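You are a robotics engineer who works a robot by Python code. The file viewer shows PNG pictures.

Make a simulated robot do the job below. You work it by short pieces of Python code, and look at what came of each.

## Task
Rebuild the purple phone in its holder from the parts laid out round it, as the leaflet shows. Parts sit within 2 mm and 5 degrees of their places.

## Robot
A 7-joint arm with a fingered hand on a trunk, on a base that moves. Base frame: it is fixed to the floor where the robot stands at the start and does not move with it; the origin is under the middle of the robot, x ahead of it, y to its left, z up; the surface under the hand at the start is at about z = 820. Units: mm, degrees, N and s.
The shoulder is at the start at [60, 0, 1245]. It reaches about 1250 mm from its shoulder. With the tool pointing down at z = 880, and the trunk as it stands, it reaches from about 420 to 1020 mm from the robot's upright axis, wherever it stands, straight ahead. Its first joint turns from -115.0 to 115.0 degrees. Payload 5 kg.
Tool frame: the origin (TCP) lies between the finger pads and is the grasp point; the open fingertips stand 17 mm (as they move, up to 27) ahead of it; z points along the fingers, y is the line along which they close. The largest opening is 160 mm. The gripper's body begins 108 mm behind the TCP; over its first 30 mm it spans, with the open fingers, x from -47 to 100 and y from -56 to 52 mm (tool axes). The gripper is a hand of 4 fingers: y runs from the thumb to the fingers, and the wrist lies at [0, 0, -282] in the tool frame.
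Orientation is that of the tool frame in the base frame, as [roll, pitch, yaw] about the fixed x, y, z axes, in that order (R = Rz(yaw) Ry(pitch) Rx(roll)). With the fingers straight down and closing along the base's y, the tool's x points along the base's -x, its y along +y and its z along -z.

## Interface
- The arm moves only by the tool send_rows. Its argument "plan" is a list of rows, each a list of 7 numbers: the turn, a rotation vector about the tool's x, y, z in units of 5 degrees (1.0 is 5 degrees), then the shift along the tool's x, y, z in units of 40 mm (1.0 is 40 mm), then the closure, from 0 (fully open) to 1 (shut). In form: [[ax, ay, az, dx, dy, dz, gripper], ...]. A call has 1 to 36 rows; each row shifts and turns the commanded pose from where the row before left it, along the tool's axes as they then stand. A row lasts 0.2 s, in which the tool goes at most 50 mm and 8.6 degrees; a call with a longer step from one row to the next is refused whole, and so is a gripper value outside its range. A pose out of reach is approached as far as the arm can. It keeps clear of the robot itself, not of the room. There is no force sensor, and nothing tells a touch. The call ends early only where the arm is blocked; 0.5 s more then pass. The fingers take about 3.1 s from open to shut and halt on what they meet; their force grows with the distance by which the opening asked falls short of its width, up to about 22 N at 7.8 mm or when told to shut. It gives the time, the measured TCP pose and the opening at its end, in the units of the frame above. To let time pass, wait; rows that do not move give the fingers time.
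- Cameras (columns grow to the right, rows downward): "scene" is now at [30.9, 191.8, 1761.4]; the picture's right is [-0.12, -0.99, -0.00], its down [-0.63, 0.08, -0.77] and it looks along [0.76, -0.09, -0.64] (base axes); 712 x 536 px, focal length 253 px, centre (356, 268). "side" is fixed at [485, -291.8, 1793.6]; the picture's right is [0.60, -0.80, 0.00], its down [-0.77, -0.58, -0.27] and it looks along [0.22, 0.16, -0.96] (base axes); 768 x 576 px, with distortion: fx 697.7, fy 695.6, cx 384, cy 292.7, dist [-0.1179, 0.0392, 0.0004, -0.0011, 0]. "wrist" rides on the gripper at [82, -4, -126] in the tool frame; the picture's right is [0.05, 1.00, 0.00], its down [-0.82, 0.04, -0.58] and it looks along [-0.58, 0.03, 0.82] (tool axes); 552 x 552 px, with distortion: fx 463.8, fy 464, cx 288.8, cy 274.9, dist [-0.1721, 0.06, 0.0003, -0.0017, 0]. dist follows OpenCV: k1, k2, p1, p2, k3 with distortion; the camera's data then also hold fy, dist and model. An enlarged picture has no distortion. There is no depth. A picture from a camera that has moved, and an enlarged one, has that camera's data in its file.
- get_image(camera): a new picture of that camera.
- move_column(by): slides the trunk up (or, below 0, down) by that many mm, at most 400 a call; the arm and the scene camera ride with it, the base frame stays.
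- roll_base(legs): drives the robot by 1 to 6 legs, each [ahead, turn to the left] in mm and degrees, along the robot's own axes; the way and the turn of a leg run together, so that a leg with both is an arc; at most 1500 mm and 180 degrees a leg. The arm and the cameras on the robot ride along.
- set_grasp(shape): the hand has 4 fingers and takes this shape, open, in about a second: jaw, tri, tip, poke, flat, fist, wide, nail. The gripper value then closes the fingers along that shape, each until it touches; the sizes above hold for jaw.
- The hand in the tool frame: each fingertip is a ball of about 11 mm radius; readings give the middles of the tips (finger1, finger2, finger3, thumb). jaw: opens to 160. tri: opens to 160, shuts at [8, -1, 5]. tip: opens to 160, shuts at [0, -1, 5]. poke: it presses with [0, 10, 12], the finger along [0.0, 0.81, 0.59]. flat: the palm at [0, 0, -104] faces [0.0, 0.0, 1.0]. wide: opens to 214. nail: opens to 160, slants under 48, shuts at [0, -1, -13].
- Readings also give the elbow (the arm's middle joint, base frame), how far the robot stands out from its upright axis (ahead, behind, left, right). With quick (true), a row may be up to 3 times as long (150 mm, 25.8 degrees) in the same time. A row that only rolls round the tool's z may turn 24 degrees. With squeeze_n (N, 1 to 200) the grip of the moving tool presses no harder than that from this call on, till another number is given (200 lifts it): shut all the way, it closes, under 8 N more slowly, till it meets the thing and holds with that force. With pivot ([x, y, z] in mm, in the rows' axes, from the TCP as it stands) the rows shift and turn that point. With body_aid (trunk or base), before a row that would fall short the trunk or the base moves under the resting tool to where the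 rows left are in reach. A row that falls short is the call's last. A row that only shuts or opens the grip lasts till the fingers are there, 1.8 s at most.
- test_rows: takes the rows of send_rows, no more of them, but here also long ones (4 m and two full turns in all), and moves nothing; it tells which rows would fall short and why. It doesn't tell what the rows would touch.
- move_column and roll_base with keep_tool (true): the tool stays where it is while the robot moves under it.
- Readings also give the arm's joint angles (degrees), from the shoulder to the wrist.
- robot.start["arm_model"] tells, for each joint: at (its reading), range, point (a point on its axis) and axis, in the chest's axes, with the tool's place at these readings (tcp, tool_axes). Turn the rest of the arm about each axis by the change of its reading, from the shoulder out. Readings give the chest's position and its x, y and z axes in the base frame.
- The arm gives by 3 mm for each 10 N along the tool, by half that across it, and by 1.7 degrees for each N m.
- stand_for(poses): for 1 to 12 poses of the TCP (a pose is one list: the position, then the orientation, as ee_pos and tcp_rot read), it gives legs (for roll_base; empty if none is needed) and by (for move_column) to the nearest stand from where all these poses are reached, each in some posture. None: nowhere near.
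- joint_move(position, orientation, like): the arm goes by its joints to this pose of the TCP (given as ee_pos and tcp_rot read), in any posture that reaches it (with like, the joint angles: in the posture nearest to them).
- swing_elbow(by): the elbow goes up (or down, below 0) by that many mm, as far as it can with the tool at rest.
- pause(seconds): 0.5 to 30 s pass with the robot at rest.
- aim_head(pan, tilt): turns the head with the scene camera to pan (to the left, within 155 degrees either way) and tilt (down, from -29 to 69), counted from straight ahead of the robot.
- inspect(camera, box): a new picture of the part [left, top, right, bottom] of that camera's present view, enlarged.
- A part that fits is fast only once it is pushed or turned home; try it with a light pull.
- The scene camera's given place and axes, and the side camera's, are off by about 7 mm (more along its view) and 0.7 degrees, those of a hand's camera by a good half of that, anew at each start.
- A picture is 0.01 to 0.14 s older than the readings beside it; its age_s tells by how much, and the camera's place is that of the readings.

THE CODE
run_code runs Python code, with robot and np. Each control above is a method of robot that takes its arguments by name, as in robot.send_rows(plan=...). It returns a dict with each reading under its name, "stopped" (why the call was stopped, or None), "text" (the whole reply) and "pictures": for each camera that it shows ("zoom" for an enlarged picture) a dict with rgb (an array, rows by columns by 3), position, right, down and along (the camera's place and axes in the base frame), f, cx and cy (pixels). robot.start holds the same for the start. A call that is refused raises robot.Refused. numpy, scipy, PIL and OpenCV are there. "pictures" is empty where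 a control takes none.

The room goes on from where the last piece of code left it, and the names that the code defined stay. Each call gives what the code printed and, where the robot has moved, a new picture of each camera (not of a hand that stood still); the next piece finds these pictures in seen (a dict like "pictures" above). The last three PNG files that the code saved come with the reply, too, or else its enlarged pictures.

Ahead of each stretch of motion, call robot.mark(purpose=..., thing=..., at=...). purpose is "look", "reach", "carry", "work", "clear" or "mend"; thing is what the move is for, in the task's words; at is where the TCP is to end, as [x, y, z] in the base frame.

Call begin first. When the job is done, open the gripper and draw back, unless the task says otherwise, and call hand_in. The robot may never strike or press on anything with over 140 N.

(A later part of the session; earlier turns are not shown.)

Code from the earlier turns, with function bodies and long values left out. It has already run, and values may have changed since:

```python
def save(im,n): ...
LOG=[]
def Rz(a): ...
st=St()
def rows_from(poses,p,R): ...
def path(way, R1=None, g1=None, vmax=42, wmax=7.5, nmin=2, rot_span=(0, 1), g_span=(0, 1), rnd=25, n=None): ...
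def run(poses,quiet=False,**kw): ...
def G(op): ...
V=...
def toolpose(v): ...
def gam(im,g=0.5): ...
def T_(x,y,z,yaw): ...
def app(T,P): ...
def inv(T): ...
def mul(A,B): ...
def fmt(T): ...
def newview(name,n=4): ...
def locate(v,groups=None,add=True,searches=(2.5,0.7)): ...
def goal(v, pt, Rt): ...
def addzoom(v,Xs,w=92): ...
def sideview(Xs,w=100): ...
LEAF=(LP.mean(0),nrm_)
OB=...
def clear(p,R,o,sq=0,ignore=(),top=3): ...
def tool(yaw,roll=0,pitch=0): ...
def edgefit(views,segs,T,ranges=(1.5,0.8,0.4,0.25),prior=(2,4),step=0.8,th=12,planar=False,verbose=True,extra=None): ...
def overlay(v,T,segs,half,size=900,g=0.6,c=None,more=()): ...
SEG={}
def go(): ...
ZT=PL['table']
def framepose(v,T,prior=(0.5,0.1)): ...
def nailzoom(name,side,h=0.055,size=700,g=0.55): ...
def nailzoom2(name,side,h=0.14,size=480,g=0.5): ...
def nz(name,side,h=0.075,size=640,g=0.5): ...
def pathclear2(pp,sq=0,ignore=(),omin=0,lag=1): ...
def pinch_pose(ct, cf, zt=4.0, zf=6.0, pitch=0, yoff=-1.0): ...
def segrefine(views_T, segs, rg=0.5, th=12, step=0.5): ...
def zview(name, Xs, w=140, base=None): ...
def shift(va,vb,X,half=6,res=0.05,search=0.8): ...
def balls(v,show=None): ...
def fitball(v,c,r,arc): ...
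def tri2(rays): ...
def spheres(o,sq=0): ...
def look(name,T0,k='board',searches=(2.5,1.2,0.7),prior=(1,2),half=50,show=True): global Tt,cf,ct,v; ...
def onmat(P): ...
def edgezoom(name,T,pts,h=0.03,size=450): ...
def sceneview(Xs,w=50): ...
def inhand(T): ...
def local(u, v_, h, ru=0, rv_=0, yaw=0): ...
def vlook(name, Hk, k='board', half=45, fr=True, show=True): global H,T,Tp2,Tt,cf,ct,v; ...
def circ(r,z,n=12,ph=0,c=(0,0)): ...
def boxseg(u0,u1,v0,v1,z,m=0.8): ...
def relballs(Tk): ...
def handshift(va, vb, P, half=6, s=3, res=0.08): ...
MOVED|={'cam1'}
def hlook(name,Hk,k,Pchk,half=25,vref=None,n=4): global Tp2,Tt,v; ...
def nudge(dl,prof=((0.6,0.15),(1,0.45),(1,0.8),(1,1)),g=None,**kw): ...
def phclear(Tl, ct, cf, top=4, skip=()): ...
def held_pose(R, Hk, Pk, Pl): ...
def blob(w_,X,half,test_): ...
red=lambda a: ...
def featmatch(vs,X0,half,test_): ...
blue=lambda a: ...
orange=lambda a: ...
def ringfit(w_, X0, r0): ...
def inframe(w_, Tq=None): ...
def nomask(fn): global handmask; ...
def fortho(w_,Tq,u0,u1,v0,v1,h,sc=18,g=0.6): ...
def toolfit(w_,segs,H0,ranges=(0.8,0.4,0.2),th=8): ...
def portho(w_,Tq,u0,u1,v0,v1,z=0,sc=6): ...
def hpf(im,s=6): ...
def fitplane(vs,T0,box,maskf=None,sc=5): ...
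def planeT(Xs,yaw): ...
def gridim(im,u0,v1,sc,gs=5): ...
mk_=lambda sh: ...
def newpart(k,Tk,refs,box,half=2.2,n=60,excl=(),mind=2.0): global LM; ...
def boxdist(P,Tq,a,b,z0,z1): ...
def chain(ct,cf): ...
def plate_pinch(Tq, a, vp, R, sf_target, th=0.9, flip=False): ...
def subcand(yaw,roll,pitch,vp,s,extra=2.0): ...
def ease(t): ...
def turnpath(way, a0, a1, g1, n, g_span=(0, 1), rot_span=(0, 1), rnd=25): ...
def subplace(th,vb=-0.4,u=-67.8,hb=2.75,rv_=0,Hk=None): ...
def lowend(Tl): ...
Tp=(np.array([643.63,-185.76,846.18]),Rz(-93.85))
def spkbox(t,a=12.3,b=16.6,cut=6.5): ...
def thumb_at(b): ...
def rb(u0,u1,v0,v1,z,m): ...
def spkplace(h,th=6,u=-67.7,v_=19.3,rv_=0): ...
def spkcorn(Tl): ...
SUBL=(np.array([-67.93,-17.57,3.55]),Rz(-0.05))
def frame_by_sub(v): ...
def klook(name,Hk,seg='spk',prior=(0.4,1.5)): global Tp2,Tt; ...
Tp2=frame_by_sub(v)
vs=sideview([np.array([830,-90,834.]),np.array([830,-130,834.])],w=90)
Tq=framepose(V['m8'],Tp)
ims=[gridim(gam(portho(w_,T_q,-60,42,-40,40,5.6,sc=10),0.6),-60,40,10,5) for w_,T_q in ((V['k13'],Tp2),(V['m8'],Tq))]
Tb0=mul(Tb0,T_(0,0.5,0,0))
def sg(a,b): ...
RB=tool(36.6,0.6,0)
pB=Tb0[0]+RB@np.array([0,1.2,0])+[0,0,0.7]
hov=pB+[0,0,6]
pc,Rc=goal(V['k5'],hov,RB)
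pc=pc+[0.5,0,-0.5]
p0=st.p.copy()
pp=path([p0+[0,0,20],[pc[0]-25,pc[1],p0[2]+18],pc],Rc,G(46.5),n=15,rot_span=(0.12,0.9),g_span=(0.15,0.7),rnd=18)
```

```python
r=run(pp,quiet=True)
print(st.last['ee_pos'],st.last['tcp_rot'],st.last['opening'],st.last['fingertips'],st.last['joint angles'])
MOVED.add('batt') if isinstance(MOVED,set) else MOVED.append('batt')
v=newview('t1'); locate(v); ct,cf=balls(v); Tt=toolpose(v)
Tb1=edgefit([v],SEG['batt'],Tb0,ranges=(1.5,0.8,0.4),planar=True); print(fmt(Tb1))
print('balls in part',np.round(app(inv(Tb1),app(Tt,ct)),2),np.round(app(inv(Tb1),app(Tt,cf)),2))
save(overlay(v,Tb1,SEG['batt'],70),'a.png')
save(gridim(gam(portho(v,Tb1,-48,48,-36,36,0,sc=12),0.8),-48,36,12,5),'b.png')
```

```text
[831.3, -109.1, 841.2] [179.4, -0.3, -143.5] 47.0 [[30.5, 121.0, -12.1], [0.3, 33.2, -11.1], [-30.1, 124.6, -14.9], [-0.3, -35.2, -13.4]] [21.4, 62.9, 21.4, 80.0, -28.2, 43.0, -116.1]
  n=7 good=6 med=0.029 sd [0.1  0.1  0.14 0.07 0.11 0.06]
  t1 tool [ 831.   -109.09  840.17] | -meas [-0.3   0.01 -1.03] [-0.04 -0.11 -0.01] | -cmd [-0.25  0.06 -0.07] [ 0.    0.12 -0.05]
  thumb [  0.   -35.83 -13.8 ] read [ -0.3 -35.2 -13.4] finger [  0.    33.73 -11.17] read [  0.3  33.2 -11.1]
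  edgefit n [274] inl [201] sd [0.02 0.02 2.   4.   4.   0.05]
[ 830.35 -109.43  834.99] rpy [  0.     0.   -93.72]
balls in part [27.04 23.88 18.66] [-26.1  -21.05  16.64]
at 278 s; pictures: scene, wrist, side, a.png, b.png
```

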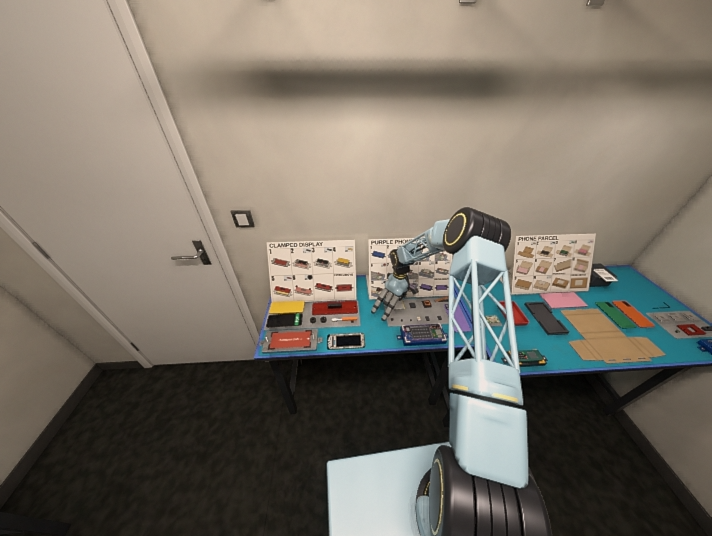

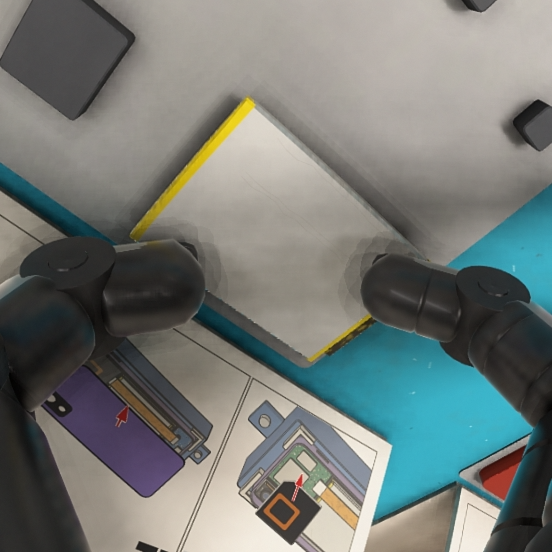

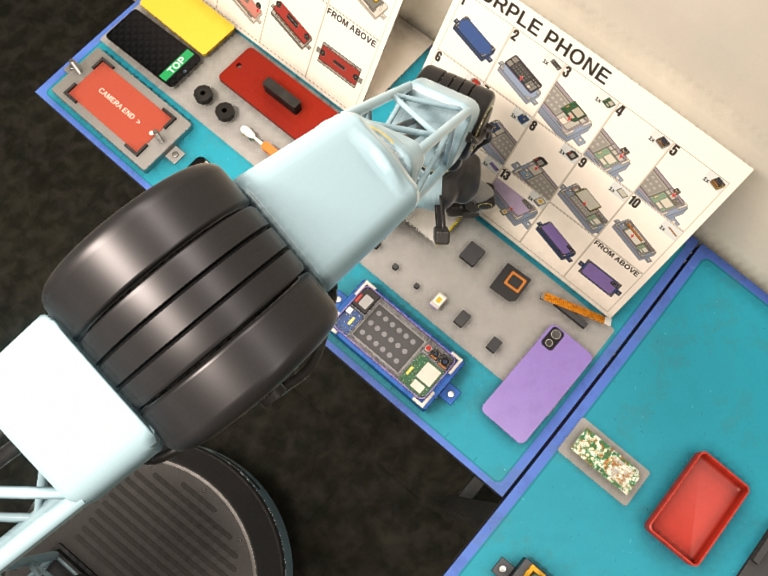

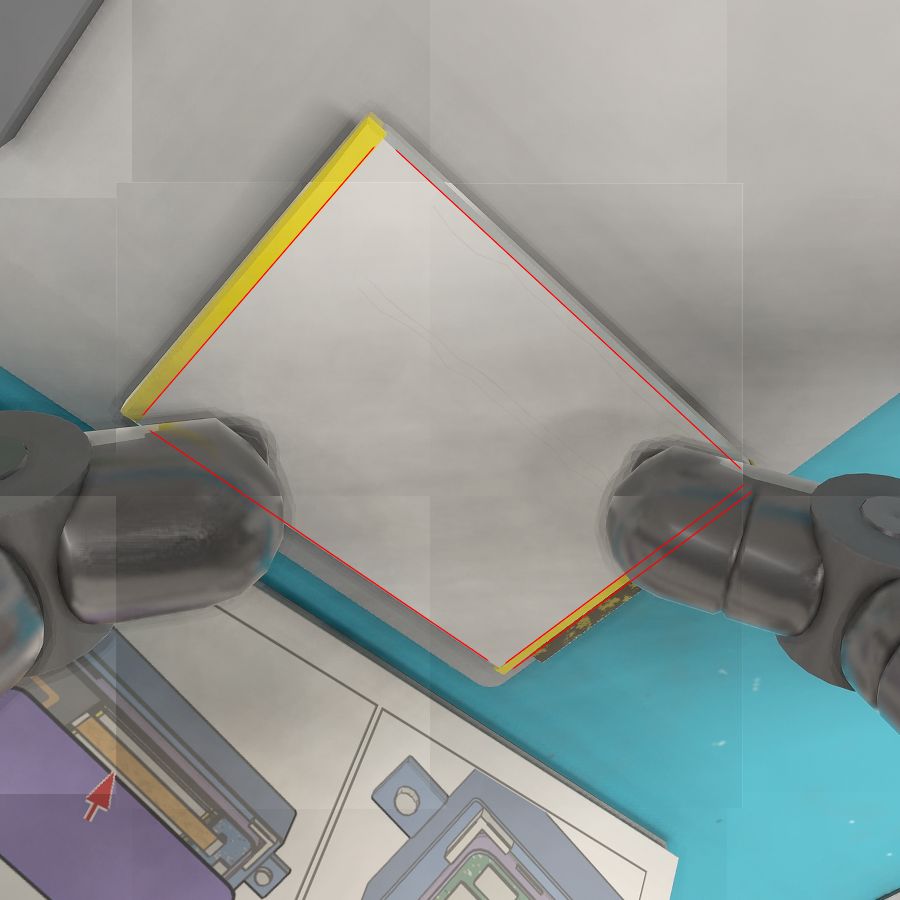

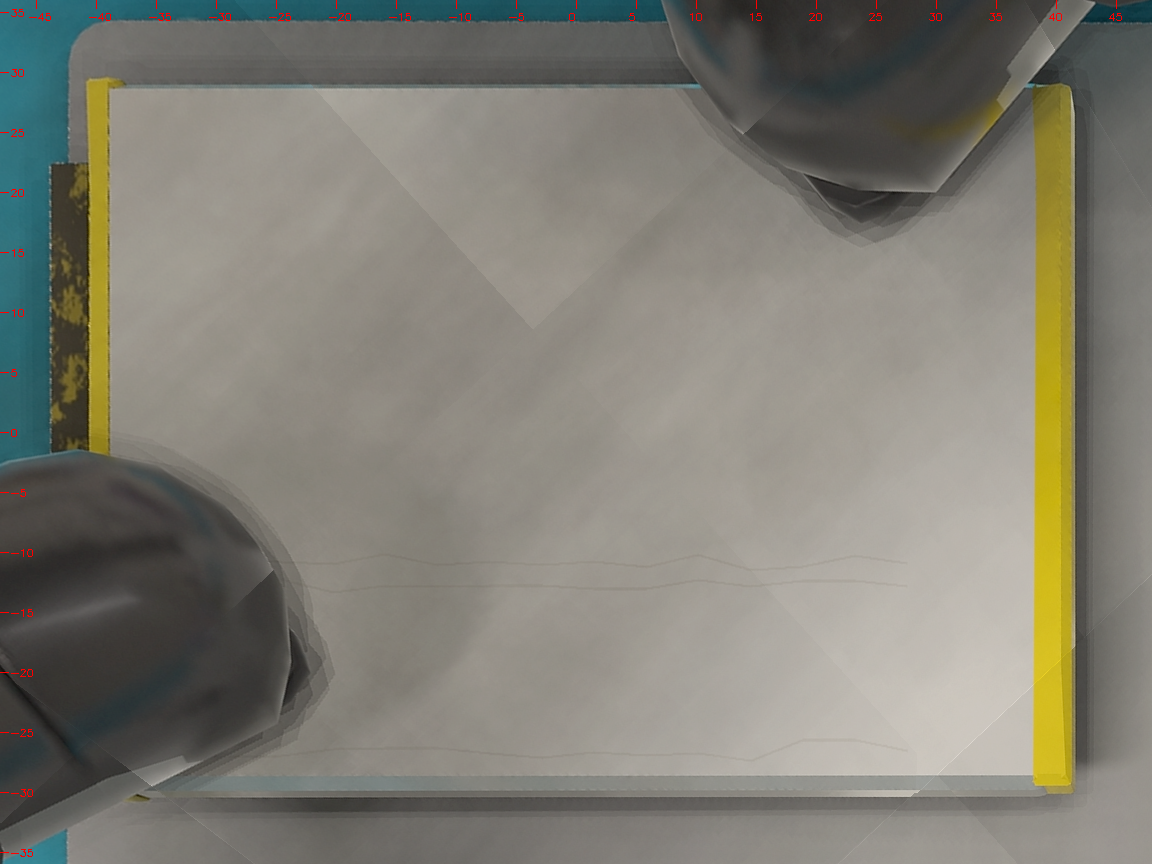

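```python
vph=sideview([app(Tp,[-68,19,8]),app(Tp,[-68,-17,4]),app(Tp,[45,22,6]),app(Tp,[65,22,8]),app(Tp,[58,-12,6])],w=48)
V['ph1']=vph
Tq=edgefit([V['k13'],vph],SEG['spk'],mul(Tp,local(-67.4,20.4,8.1)),ranges=(1.0,0.5,0.25),prior=(2,2)); print('speaker in frame',fmt(mul(inv(Tp),Tq)))
Tq=edgefit([V['k13'],vph],SEG['sub'][5:],mul(Tp,SUBL),ranges=(0.6,0.4,0.25),prior=(2,0.3)); print('sub in frame',fmt(mul(inv(Tp),Tq)))
robot.mark(purpose='work',thing='battery',at=[824.0,-109.0,835.0])
p0=st.p.copy(); R0=st.R.copy()
mid=R0@np.array([0,-1.05,0])
c0=p0+mid+[-1.3,0.3,0]
pp=[]
for z in (-1.5,-4.2,-6.3,-7.5): pp.append((c0-mid+[0,0,z],R0,st.g))
N=9
for i in range(1,N+1):
    s=ease(i/N); Rq=Rz(-47*s)@R0
    pp.append((c0+[-5.0*min(1,1.4*s),0,-7.5]-Rq@np.array([0,-1.05,0]),Rq,st.g))
r=run(pp,quiet=True)
print(st.last['ee_pos'],st.last['tcp_rot'],st.last['opening'],st.last['fingertips'])
v=newview('t2'); locate(v); ct,cf=balls(v); Tt=toolpose(v)
Tg=(Tb1[0]+[-5,0,0],Rz(-47)@Tb1[1])
save(overlay(v,Tg,SEG['batt'],70),'a.png')
save(gridim(gam(portho(vph,Tp,-85,85,-42,42,7,sc=8),0.7),-85,42,8,10),'b.png')
```

```text
edgefit n [96, 96] inl [81, 78] sd [0.03 0.02 0.05 0.38 0.19 0.16]
speaker in frame [-67.46  19.89   8.98] rpy [-0.57 -0.21 -0.77]
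  edgefit n [36, 35] inl [30, 20] sd [0.06 0.02 0.15 0.3  0.29 0.22]
sub in frame [-67.96 -18.12   4.36] rpy [-0.07 -0.01 -0.02]
[825.1, -109.2, 834.1] [179.5, -0.1, 169.6] 48.0 [[30.2, 125.3, -15.7], [-0.4, 34.2, -11.4], [-30.1, 124.6, -14.9], [0.4, -36.4, -13.4]]
  n=3 good=3 med=0.022 sd [0.11 0.16 0.41 0.21 0.21 0.1 ]
  t2 tool [ 825.49 -108.5   833.96] | -meas [ 0.39  0.7  -0.14] [0.05 0.04 0.09] | -cmd [-0.28  0.16  1.22] [ 0.12 -0.01  0.15]
  thumb [  0.   -36.13 -13.49] read [  0.4 -36.4 -13.4] finger [  0.    34.31 -11.37] read [ -0.4  34.2 -11.4]
at 281 s; pictures: scene, wrist, side, a.png, b.png
```

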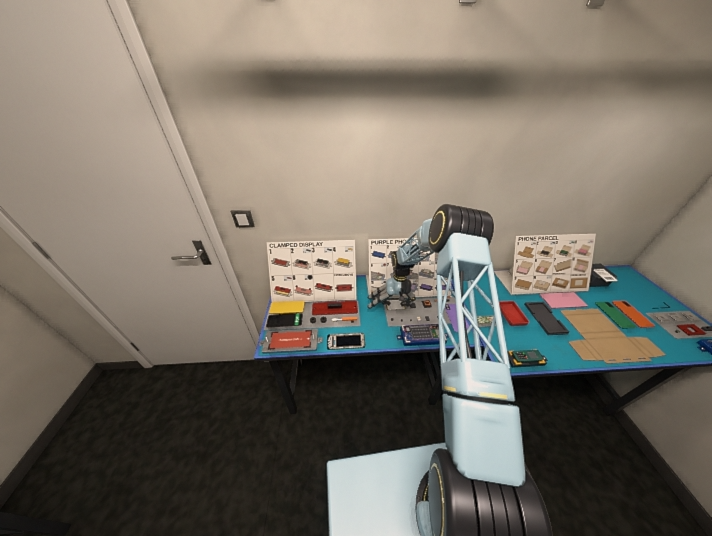

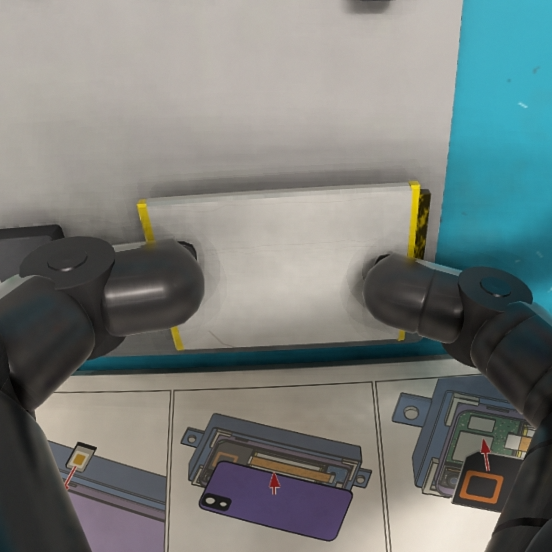

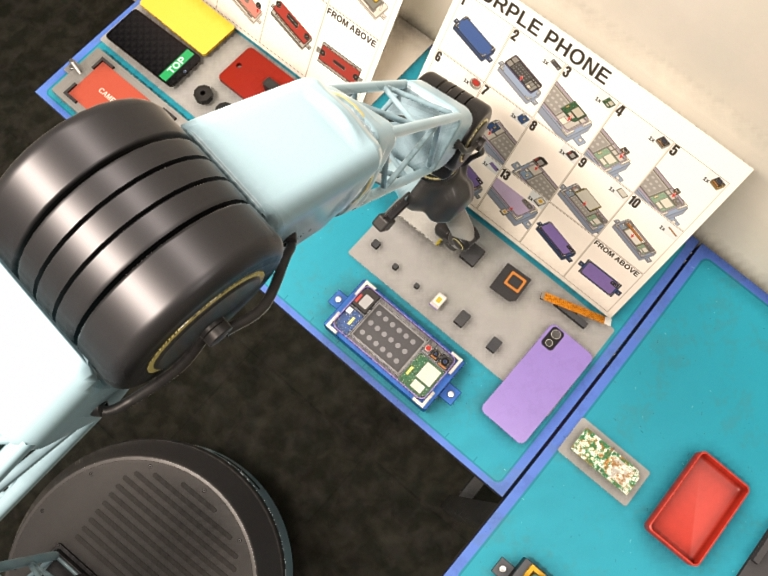

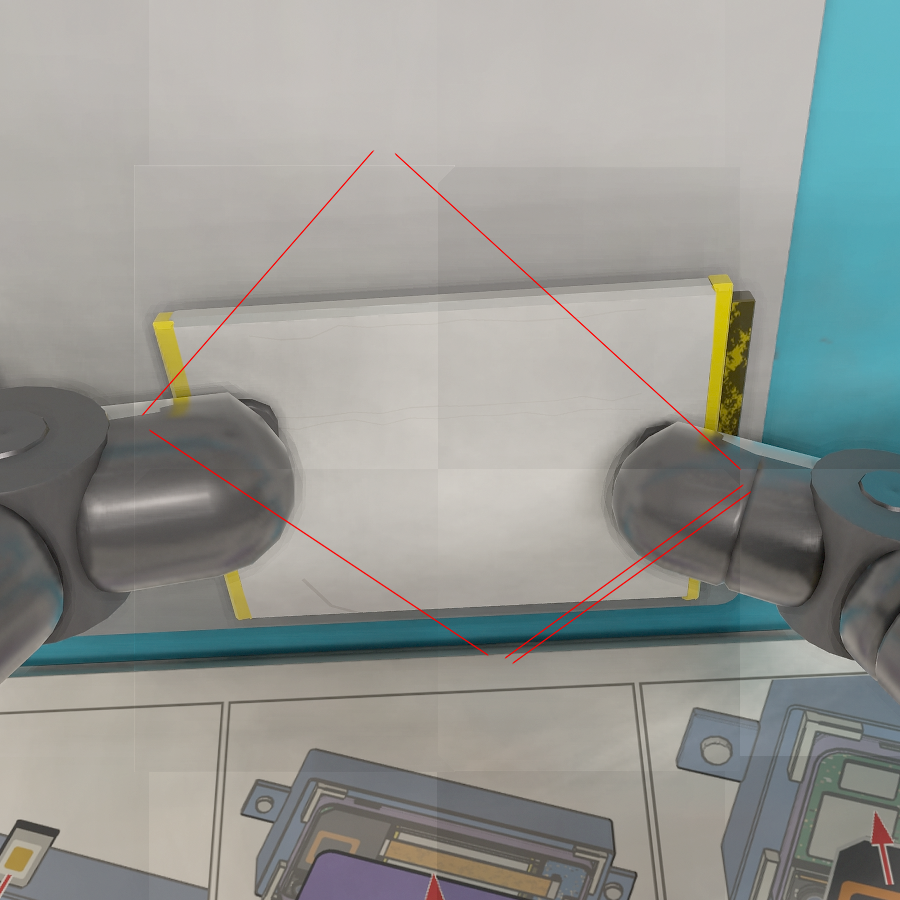

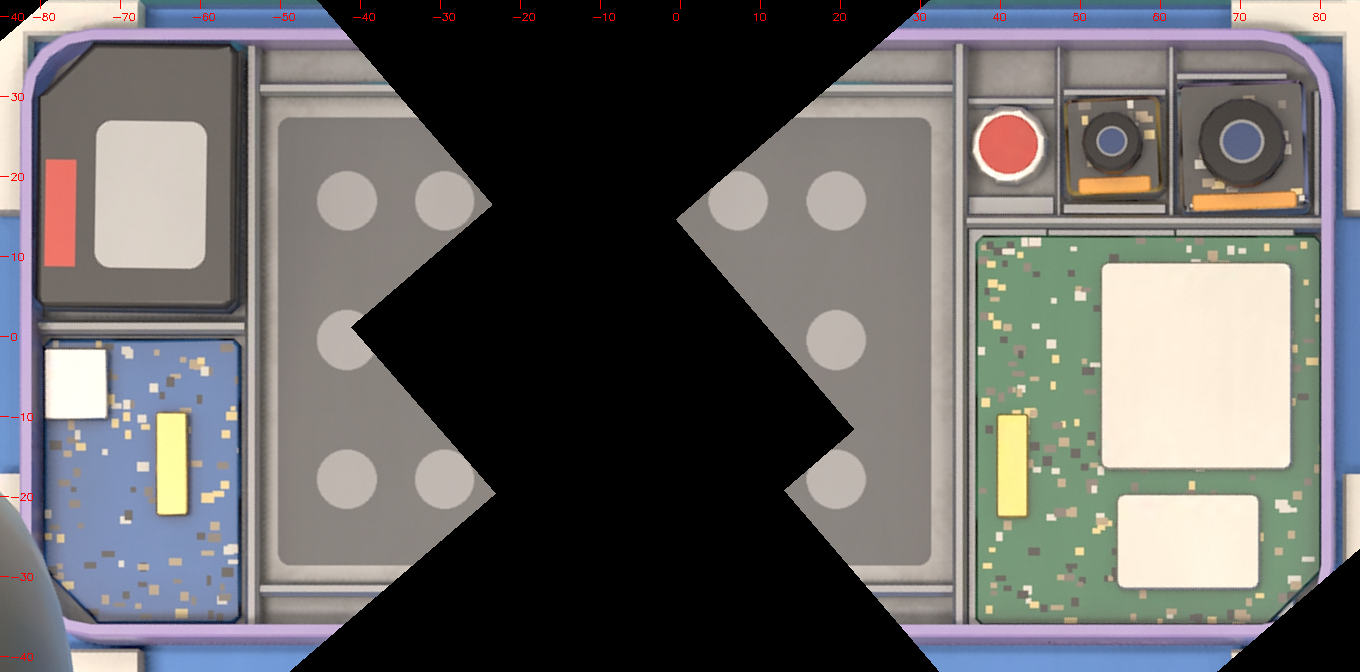

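```python
v=V['t2']
Tb2=edgefit([v],SEG['batt'],Tb1,ranges=(3,2,1.2,0.8,0.4),planar=True); print(fmt(Tb2))
Tb2f=edgefit([v],SEG['batt'],Tb2,ranges=(0.8,0.4),prior=(1,2)); print(fmt(Tb2f))
Tt=toolpose(v); print('balls in part',np.round(app(inv(Tb2),app(Tt,ct)),2),np.round(app(inv(Tb2),app(Tt,cf)),2))
save(gridim(gam(portho(v,Tb2,-52,52,-40,40,0,sc=11),0.8),-52,40,11,5),'b.png')
ims=[overlay(v,Tb2,[],14,size=700,c=app(Tt,c_),g=0.5) for c_ in ([0,-32,-3],[0,31,-3])]
save(np.hstack(ims),'a.png')
```

```text
edgefit n [250] inl [222] sd [0.02 0.03 2.   4.   4.   0.04]
[ 830.36 -109.46  834.99] rpy [  0.     0.   -93.83]
  edgefit n [250] inl [241] sd [0.05 0.03 0.07 0.12 0.06 0.08]
[ 830.58 -109.4   834.66] rpy [  0.15   0.08 -93.8 ]
balls in part [35.4  -8.98 12.11] [-34.61  -1.04  10.67]
at 281 s; pictures: b.png, a.png
```

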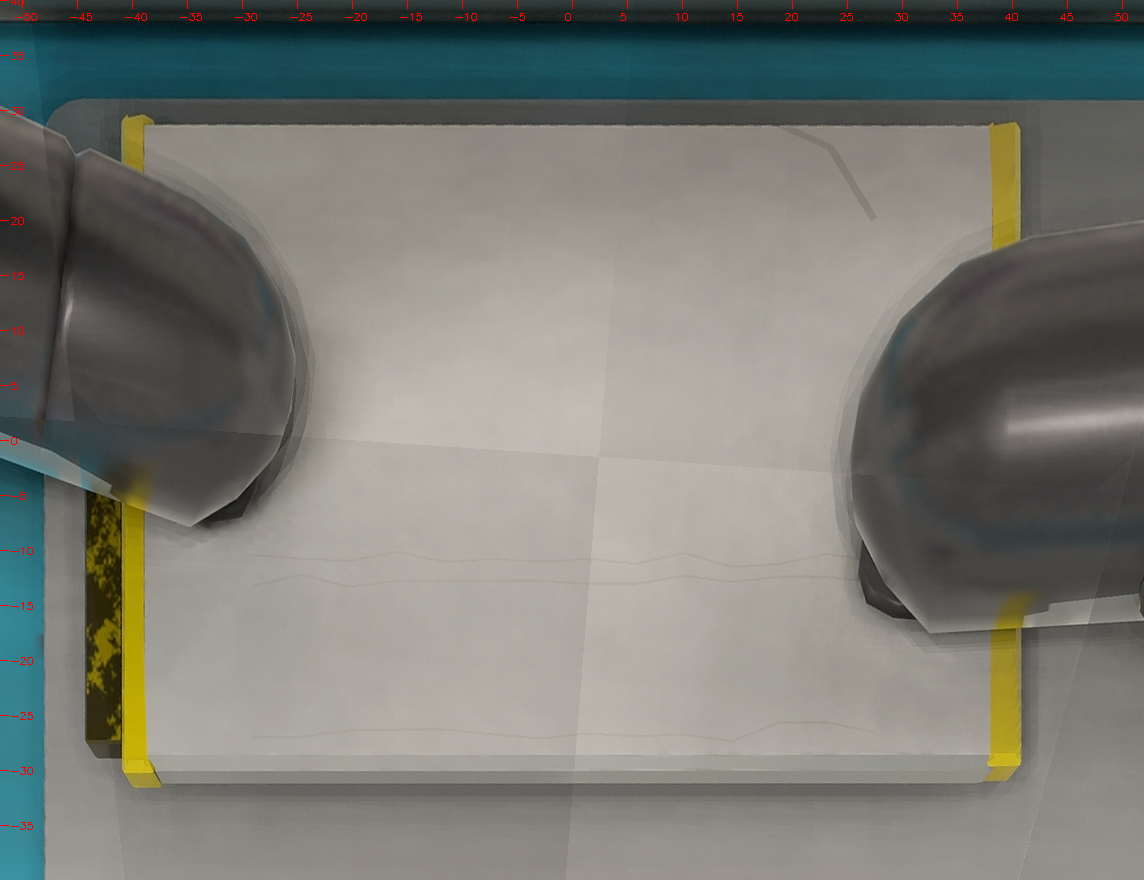

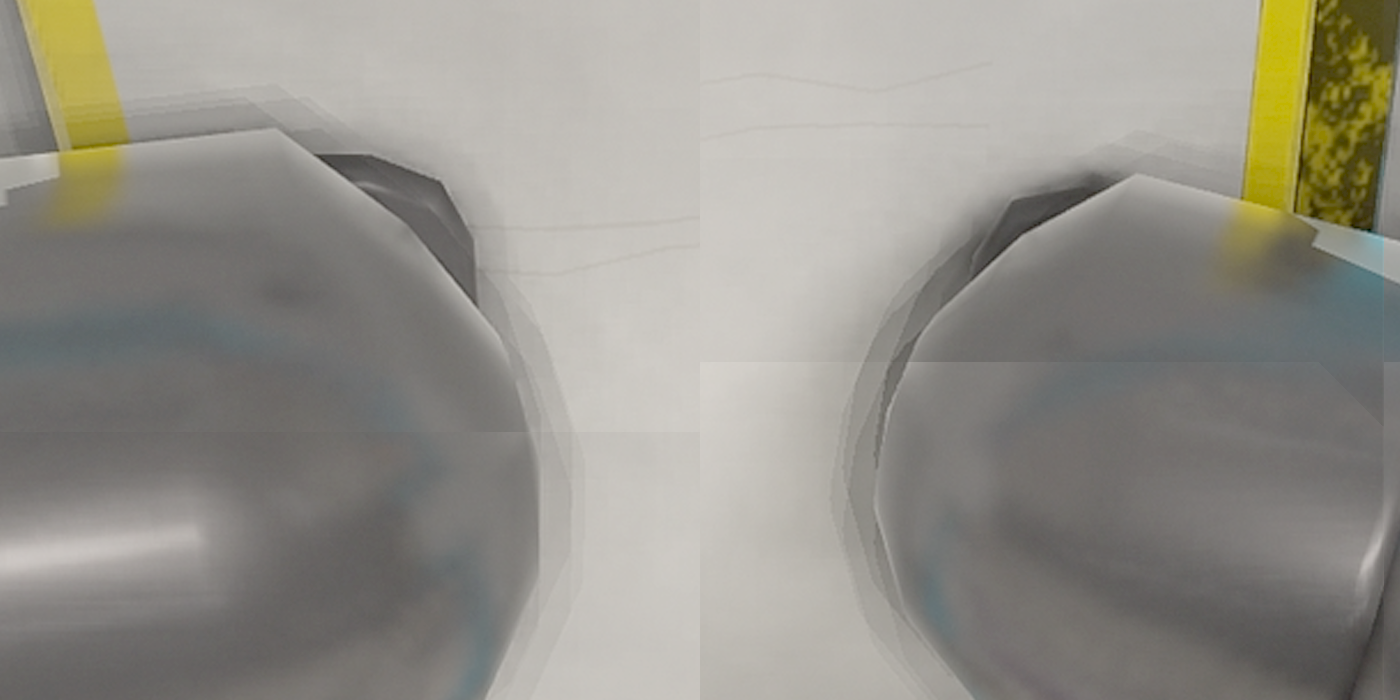

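```python
for n in ('t1','t2'):
    w_=V[n]; Tq=edgefit([w_],SEG['batt'],Tb1,ranges=(0.8,0.4,0.25),prior=(1,0.05)); Tl=mul(inv(Tq),toolpose(w_))
    print(n,fmt(Tq),'tool in part',fmt(Tl),'cmd',np.round(w_.info['cmd'][0],2),'meas',w_.info['meas'][0])
for p_,R_,g_,r_ in LOG[-4:]: print(np.round(p_,2),r_['ee_pos'],r_['tcp_rot'],r_['opening'],r_['fingertips'])
```

```text
edgefit n [273] inl [218] sd [0.02 0.02 0.05 0.04 0.04 0.03]
t1 [ 830.39 -109.39  834.9 ] rpy [  0.04  -0.06 -93.73] tool in part [-0.33  0.6   5.27] rpy [179.43  -0.22 -49.78] cmd [ 831.25 -109.15  840.24] meas [ 831.3 -109.1  841.2]
  edgefit n [250] inl [231] sd [0.04 0.02 0.06 0.04 0.04 0.03]
t2 [ 830.5  -109.41  834.78] rpy [  0.05   0.06 -93.79] tool in part [-0.58 -5.06 -0.82] rpy [179.52  -0.18 -96.52] cmd [ 825.77 -108.67  832.74] meas [ 825.1 -109.2  834.1]
[ 666.4  -118.67  851.58] [666.5, -118.8, 854.7] [179.5, 6.6, 175.9] 16.6 [[29.9, 104.6, -0.9], [0.4, 19.3, -11.5], [-29.5, 108.0, -1.3], [0.3, -22.6, -13.3]]
[ 666.51 -118.53  853.38] [666.5, -118.8, 854.6] [179.5, 6.6, 175.9] 22.2 [[30.5, 121.0, -12.1], [0.4, 21.2, -11.7], [-29.8, 119.1, -10.1], [0.5, -24.1, -14.0]]
[ 831.25 -109.15  840.24] [831.3, -109.1, 841.2] [179.4, -0.3, -143.5] 47.0 [[30.5, 121.0, -12.1], [0.3, 33.2, -11.1], [-30.1, 124.6, -14.9], [-0.3, -35.2, -13.4]]
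[ 825.77 -108.67  832.74] [825.1, -109.2, 834.1] [179.5, -0.1, 169.6] 48.0 [[30.2, 125.3, -15.7], [-0.4, 34.2, -11.4], [-30.1, 124.6, -14.9], [0.4, -36.4, -13.4]]
at 281 s; pictures: none, as the robot has not moved
```

```python
Tw0=(np.array([0,0,ZT+6.0]),np.eye(3))
ims=[gridim(gam(portho(w_,Tw0,800,980,-130,50,0,sc=4),0.8),800,50,4,20) for w_ in (V['t1'],V['t2'],V['k13'])]
save(np.hstack(ims),'a.png')
for yaw in (-20,-25,-30,-35):
    Rq=tool(yaw,0.6,0); p=np.array([821,-109,ZT+13.5])
    print(yaw,[np.round(p+Rq@np.array(c)-[0,0,ZT]).tolist() for c in ([-30,124.5,-15],[-30,110.9,-42.5],[-30,92,-65],[-30,74,-87])], clear(p,Rq,47,ignore=('batt',)))
```

```text
-20 [[892.0, -2.0, 30.0], [887.0, -15.0, 57.0], [880.0, -33.0, 79.0], [874.0, -51.0, 101.0]] [(-1.2, 'spare', 'leaflet'), (14.6, 'tk', 'table'), (15.6, 'tk', 'stB')]
-25 [[901.0, -9.0, 30.0], [895.0, -22.0, 57.0], [887.0, -39.0, 79.0], [879.0, -55.0, 101.0]] [(-9.4, 'spare', 'leaflet'), (14.6, 'tk', 'table'), (16.8, 'fk', 'table')]
-30 [[909.0, -16.0, 30.0], [902.0, -28.0, 57.0], [893.0, -45.0, 79.0], [884.0, -61.0, 101.0]] [(-17.1, 'spare', 'leaflet'), (14.6, 'tk', 'table'), (16.8, 'fk', 'table')]
-35 [[917.0, -24.0, 30.0], [909.0, -36.0, 57.0], [898.0, -51.0, 79.0], [887.0, -66.0, 101.0]] [(-24.3, 'spare', 'leaflet'), (14.6, 'tk', 'table'), (16.8, 'fk', 'table')]
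at 281 s; pictures: none, as the robot has not moved
```

```python
im=np.hstack(ims); print(im.shape,im.dtype)
save(im,'leaf_end.png')
```

```text
(720, 2160, 3) uint8
at 281 s; pictures: none, as the robot has not moved
```

```python
save(np.hstack([ims[0],ims[2]]),'a.png')
```

```text
at 281 s; pictures: a.png
```

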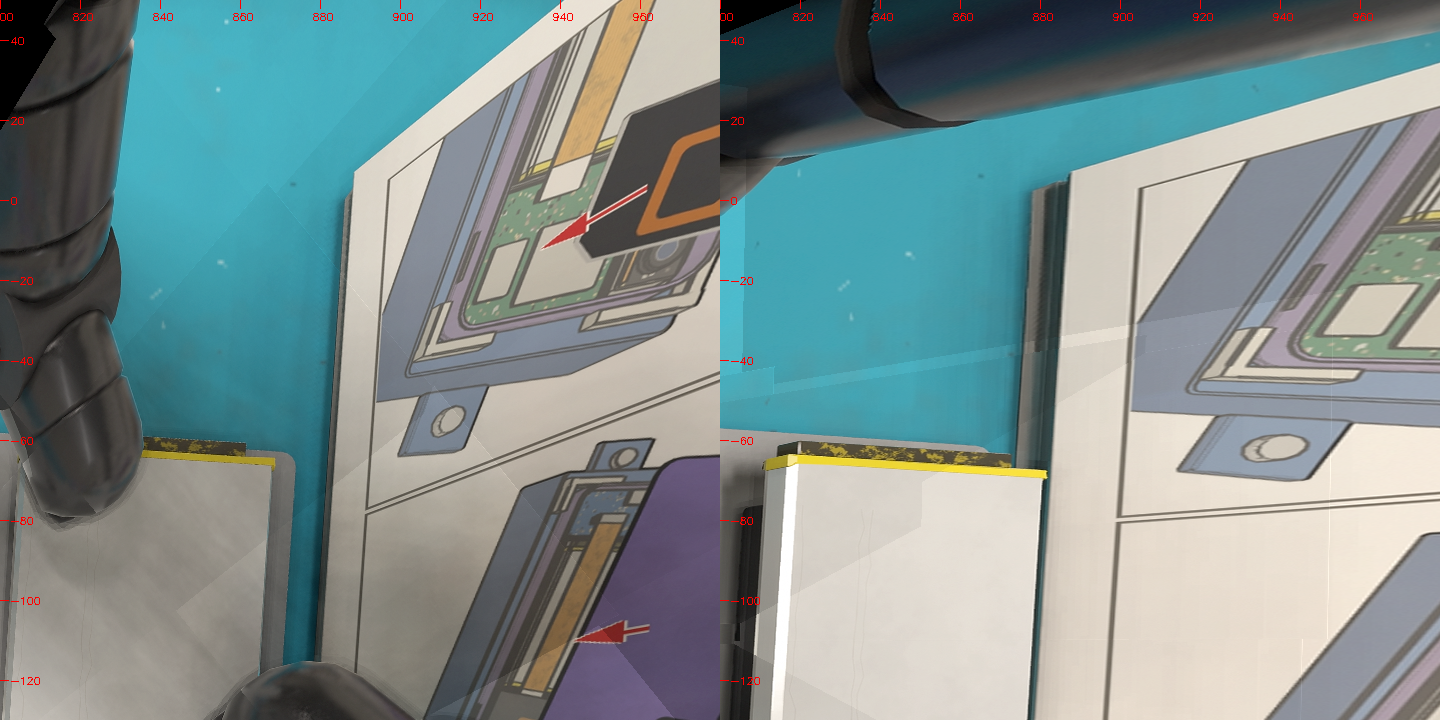

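```python
robot.mark(purpose='mend',thing='battery',at=[824.0,-109.0,834.0])
mid=np.array([0,-0.9,0]); Rb=tool(38,0.6,0)
Rend=st.R.copy(); cE=st.p+st.R@mid
cS=np.array([830.4,-109.6,0])+[0.25,-0.1,0]
Rq0=st.R.copy(); pp=[]
yaw0=-10.4; N=9
for i in range(1,N+1):
    s=ease(np.clip((i-0.5)/(N-1),0,1)); Rq=Rz((38-yaw0)*s)@Rq0
    z=[835.5,837,837.3,837.3,837.3,837.3,837,836,834.3][i-1]
    c=cE+(cS-cE)*s; c[2]=z; pp.append((c-Rq@mid,Rq,st.g))
R1=pp[-1][1]
for z in (832.2,830.9,830.6): pp.append((np.array([cS[0],cS[1],z])-R1@mid,R1,st.g))
N=10
for i in range(1,N+1):
    s=ease(i/N); Rq=Rz(-47*s)@R1
    pp.append((np.array([cS[0]-6*min(1,1.4*s),cS[1],830.6])-Rq@mid,Rq,st.g))
rows=np.array(rows_from(pp,st.p,st.R)); print('max turn',np.linalg.norm(rows[:,:3],axis=1).max()*5)
pathclear2(pp,sq=0,ignore=('batt',))
```

```text
max turn 9.027734375000007
path min [((7.3, 'tk', 'leaflet'), 11), ((7.4, 'tk', 'leaflet'), 10), ((8.1, 'tk', 'leaflet'), 9), ((8.3, 'tk', 'leaflet'), 12)] rows 22
at 281 s; pictures: none, as the robot has not moved
```

```python
pp=[]; N=10
for i in range(1,N+1):
    s=ease(np.clip((i-0.5)/(N-0.5),0,1)); Rq=Rz((38-yaw0)*s)@Rq0
    z=[835.5,837,837.3,837.3,837.3,837.3,837.3,837,836,834.3][i-1]
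    c=cE+(cS-cE)*s; c[2]=z; pp.append((c-Rq@mid,Rq,st.g))
R1=pp[-1][1]
for z in (832.2,830.9,830.6): pp.append((np.array([cS[0],cS[1],z])-R1@mid,R1,st.g))
N=10
for i in range(1,N+1):
    s=ease(i/N); Rq=Rz(-47*s)@R1
    pp.append((np.array([cS[0]-6*min(1,1.4*s),cS[1],830.6])-Rq@mid,Rq,st.g))
r=run(pp,quiet=True)
print(st.last['ee_pos'],st.last['tcp_rot'],st.last['opening'],st.last['fingertips'])
v=newview('t3'); locate(v); ct,cf=balls(v); Tt=toolpose(v)
Tg=(Tb1[0]+[-6,0,0],Rz(-47)@Tb1[1])
save(overlay(v,Tg,SEG['batt'],70),'a.png')
```

```text
[825.0, -109.5, 834.0] [179.3, 0.0, 171.1] 48.1 [[30.2, 125.3, -15.7], [-0.4, 34.2, -11.4], [-30.1, 124.6, -14.9], [0.4, -36.4, -13.4]]
  n=4 good=4 med=0.032 sd [0.1  0.12 0.26 0.11 0.18 0.1 ]
  t3 tool [ 825.51 -108.67  833.8 ] | -meas [ 0.51  0.83 -0.2 ] [-0.2  -0.08  0.09] | -cmd [0.72 0.14 3.19] [ 0.04 -0.26  0.25]
  thumb [  0.   -36.69 -13.57] read [  0.4 -36.4 -13.4] finger [  0.    34.83 -11.21] read [ -0.4  34.2 -11.4]
at 286 s; pictures: scene, wrist, side, a.png
```

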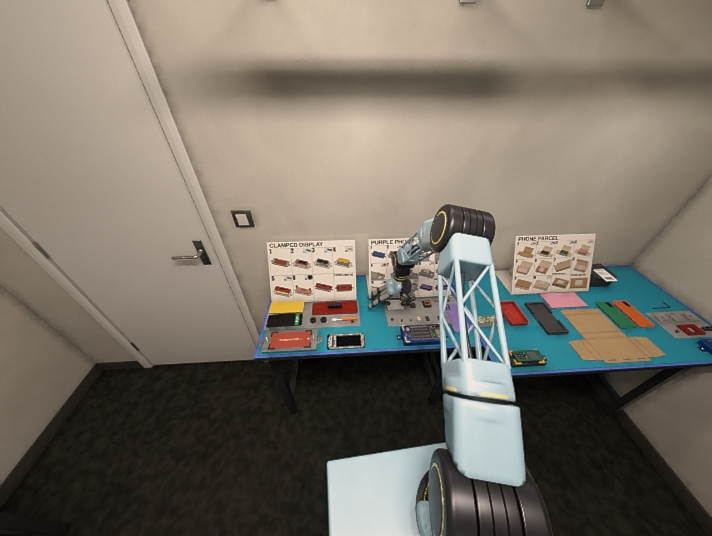

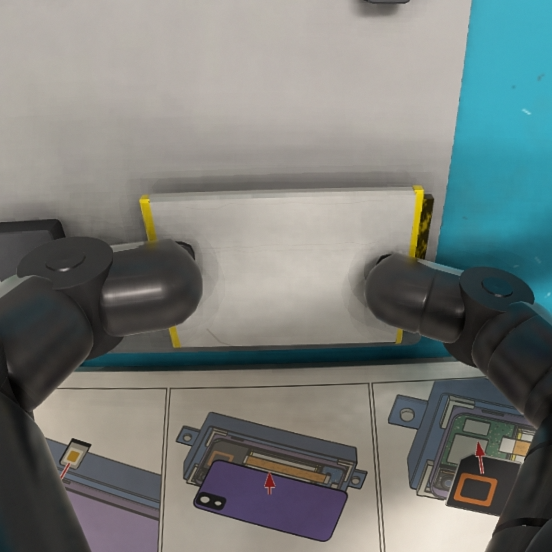

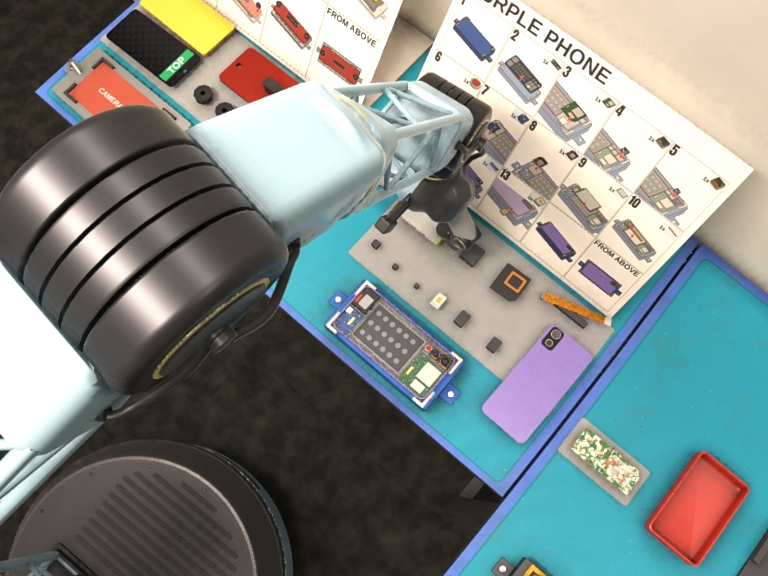

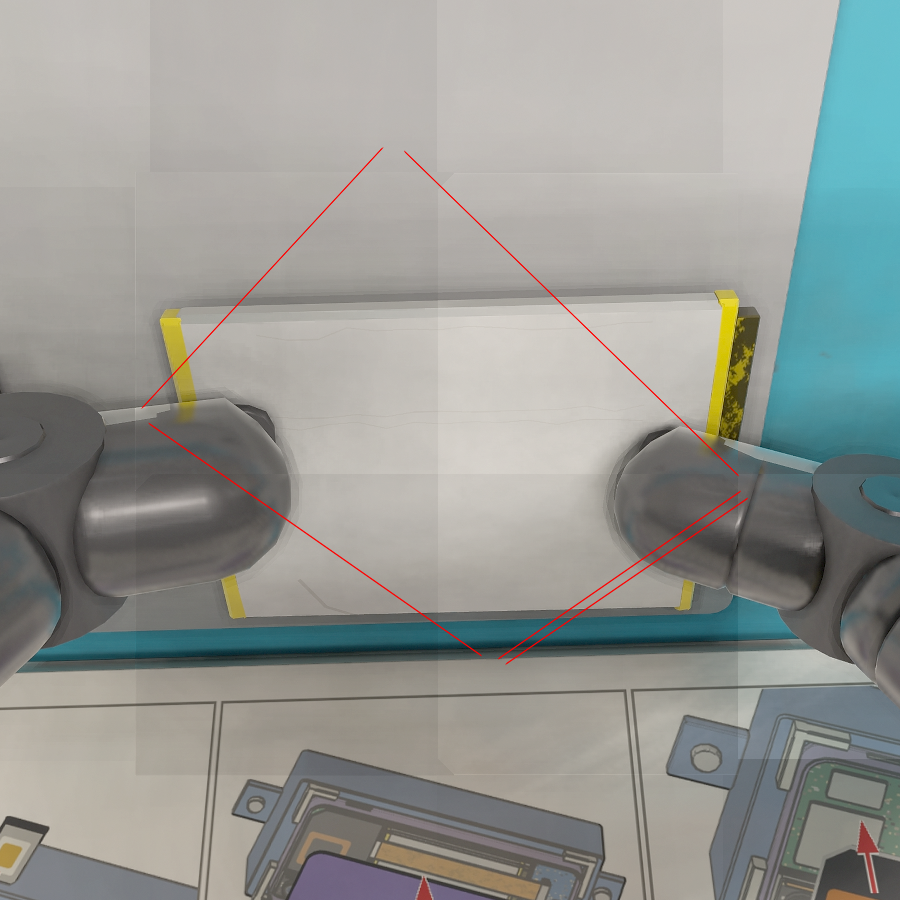

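```python
Tb2=edgefit([V['t3']],SEG['batt'],Tb1,ranges=(2,1.2,0.8,0.4),planar=True); print(fmt(Tb2))
cB=Tb2[0][:2].copy()
def leafd(P): return float((np.array(P)-LEAF[0])@LEAF[1])
print('leaflet check',leafd([879.8,-108,ZT+6]))
Rq0=st.R.copy(); p0=st.p.copy(); y0=-9.0; y1=46.3
pp=[]; N=11
zs=[ZT+14,ZT+22,ZT+30,ZT+34,ZT+35,ZT+35,ZT+35,ZT+35,ZT+35,ZT+34.5,ZT+33]
ops=[46.5,46.5,50,57,65,72,77.5,77.5,77.5,77.5,77.5]
mid=np.array([0,-0.9,0]); cE=(p0+Rq0@mid)[:2]
for i in range(1,N+1):
    s=ease(np.clip((i-1)/(N-1),0,1)); Rq=Rz((y1-y0)*s)@Rq0
    c=np.r_[cE+(cB+[0.2,-0.1]-cE)*s,zs[i-1]]; pp.append((c-Rq@mid,Rq,G(ops[i-1])))
R1=pp[-1][1]
for z in (30,27.6,26.8): pp.append((np.r_[cB+[0.2,-0.1],ZT+z]-R1@mid,R1,G(77.5)))
N=10
for i in range(1,N+1):
    s=ease(i/N); Rq=Rz(-50*s)@R1
    pp.append((np.r_[cB+[0.2-5*min(1,2*s),-0.1],ZT+26.8]-Rq@mid,Rq,G(77.5)))
rows=np.array(rows_from(pp,st.p,st.R)); print('max turn',np.linalg.norm(rows[:,:3],axis=1).max()*5)
for i in (9,10,11,13,14,15,18,23):
    q,Rq,_=pp[i]; q=q+[0,0,1.2]
    kn=q+Rq@np.array([0,-57.5,-17]); ax=Rq[:,0]; c_=abs(ax@LEAF[1])
    print(i,'ball',round(leafd(q+Rq@np.array([0,-51,4.3]))-12.5,1),'knuckle',round(leafd(kn)-12.5*c_-14.4*np.sqrt(1-c_*c_),1),'spare',round(leafd(q+Rq@np.array([-30,124.5,-15]))-11,1))
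```

```text
edgefit n [250] inl [226] sd [0.02 0.03 2.   4.   4.   0.04]
[ 830.38 -109.38  834.99] rpy [  0.     0.   -94.36]
leaflet check 1.1336389358958028
max turn 8.18440000000001
9 ball 11.1 knuckle 11.0 spare 120.2
10 ball 9.4 knuckle 9.3 spare 121.7
11 ball 7.9 knuckle 7.8 spare 120.2
13 ball 6.3 knuckle 6.2 spare 118.6
14 ball 7.2 knuckle 7.1 spare 116.6
15 ball 9.8 knuckle 9.9 spare 111.1
18 ball 25.3 knuckle 27.3 spare 79.1
23 ball 43.5 knuckle 48.6 spare 31.0
at 286 s; pictures: none, as the robot has not moved
```

```python
robot.mark(purpose='mend',thing='battery',at=[825.0,-109.0,848.0])
r=run(pp,quiet=True)
print(st.last['ee_pos'],st.last['tcp_rot'],st.last['opening'],st.last['fingertips'])
v=newview('t4'); locate(v); Tt=toolpose(v)
Tg=(Tb2[0]+[-5,0,0],Rz(-47)@Tb2[1])
save(overlay(v,Tg,SEG['batt'],75),'a.png')
```

```text
[825.7, -109.1, 849.9] [179.4, -0.1, 176.1] 77.5 [[30.2, 125.3, -15.7], [-0.2, 50.0, 5.6], [-30.1, 124.6, -14.9], [-0.1, -50.8, 3.8]]
  n=3 good=3 med=0.012 sd [0.07 0.07 0.3  0.16 0.14 0.05]
  t4 tool [ 825.56 -108.5   849.02] | -meas [-0.14  0.6  -0.88] [-0.24 -0.08 -0.03] | -cmd [-0.08  0.09  1.92] [-0.07 -0.13 -0.17]
at 291 s; pictures: scene, wrist, side, a.png
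```

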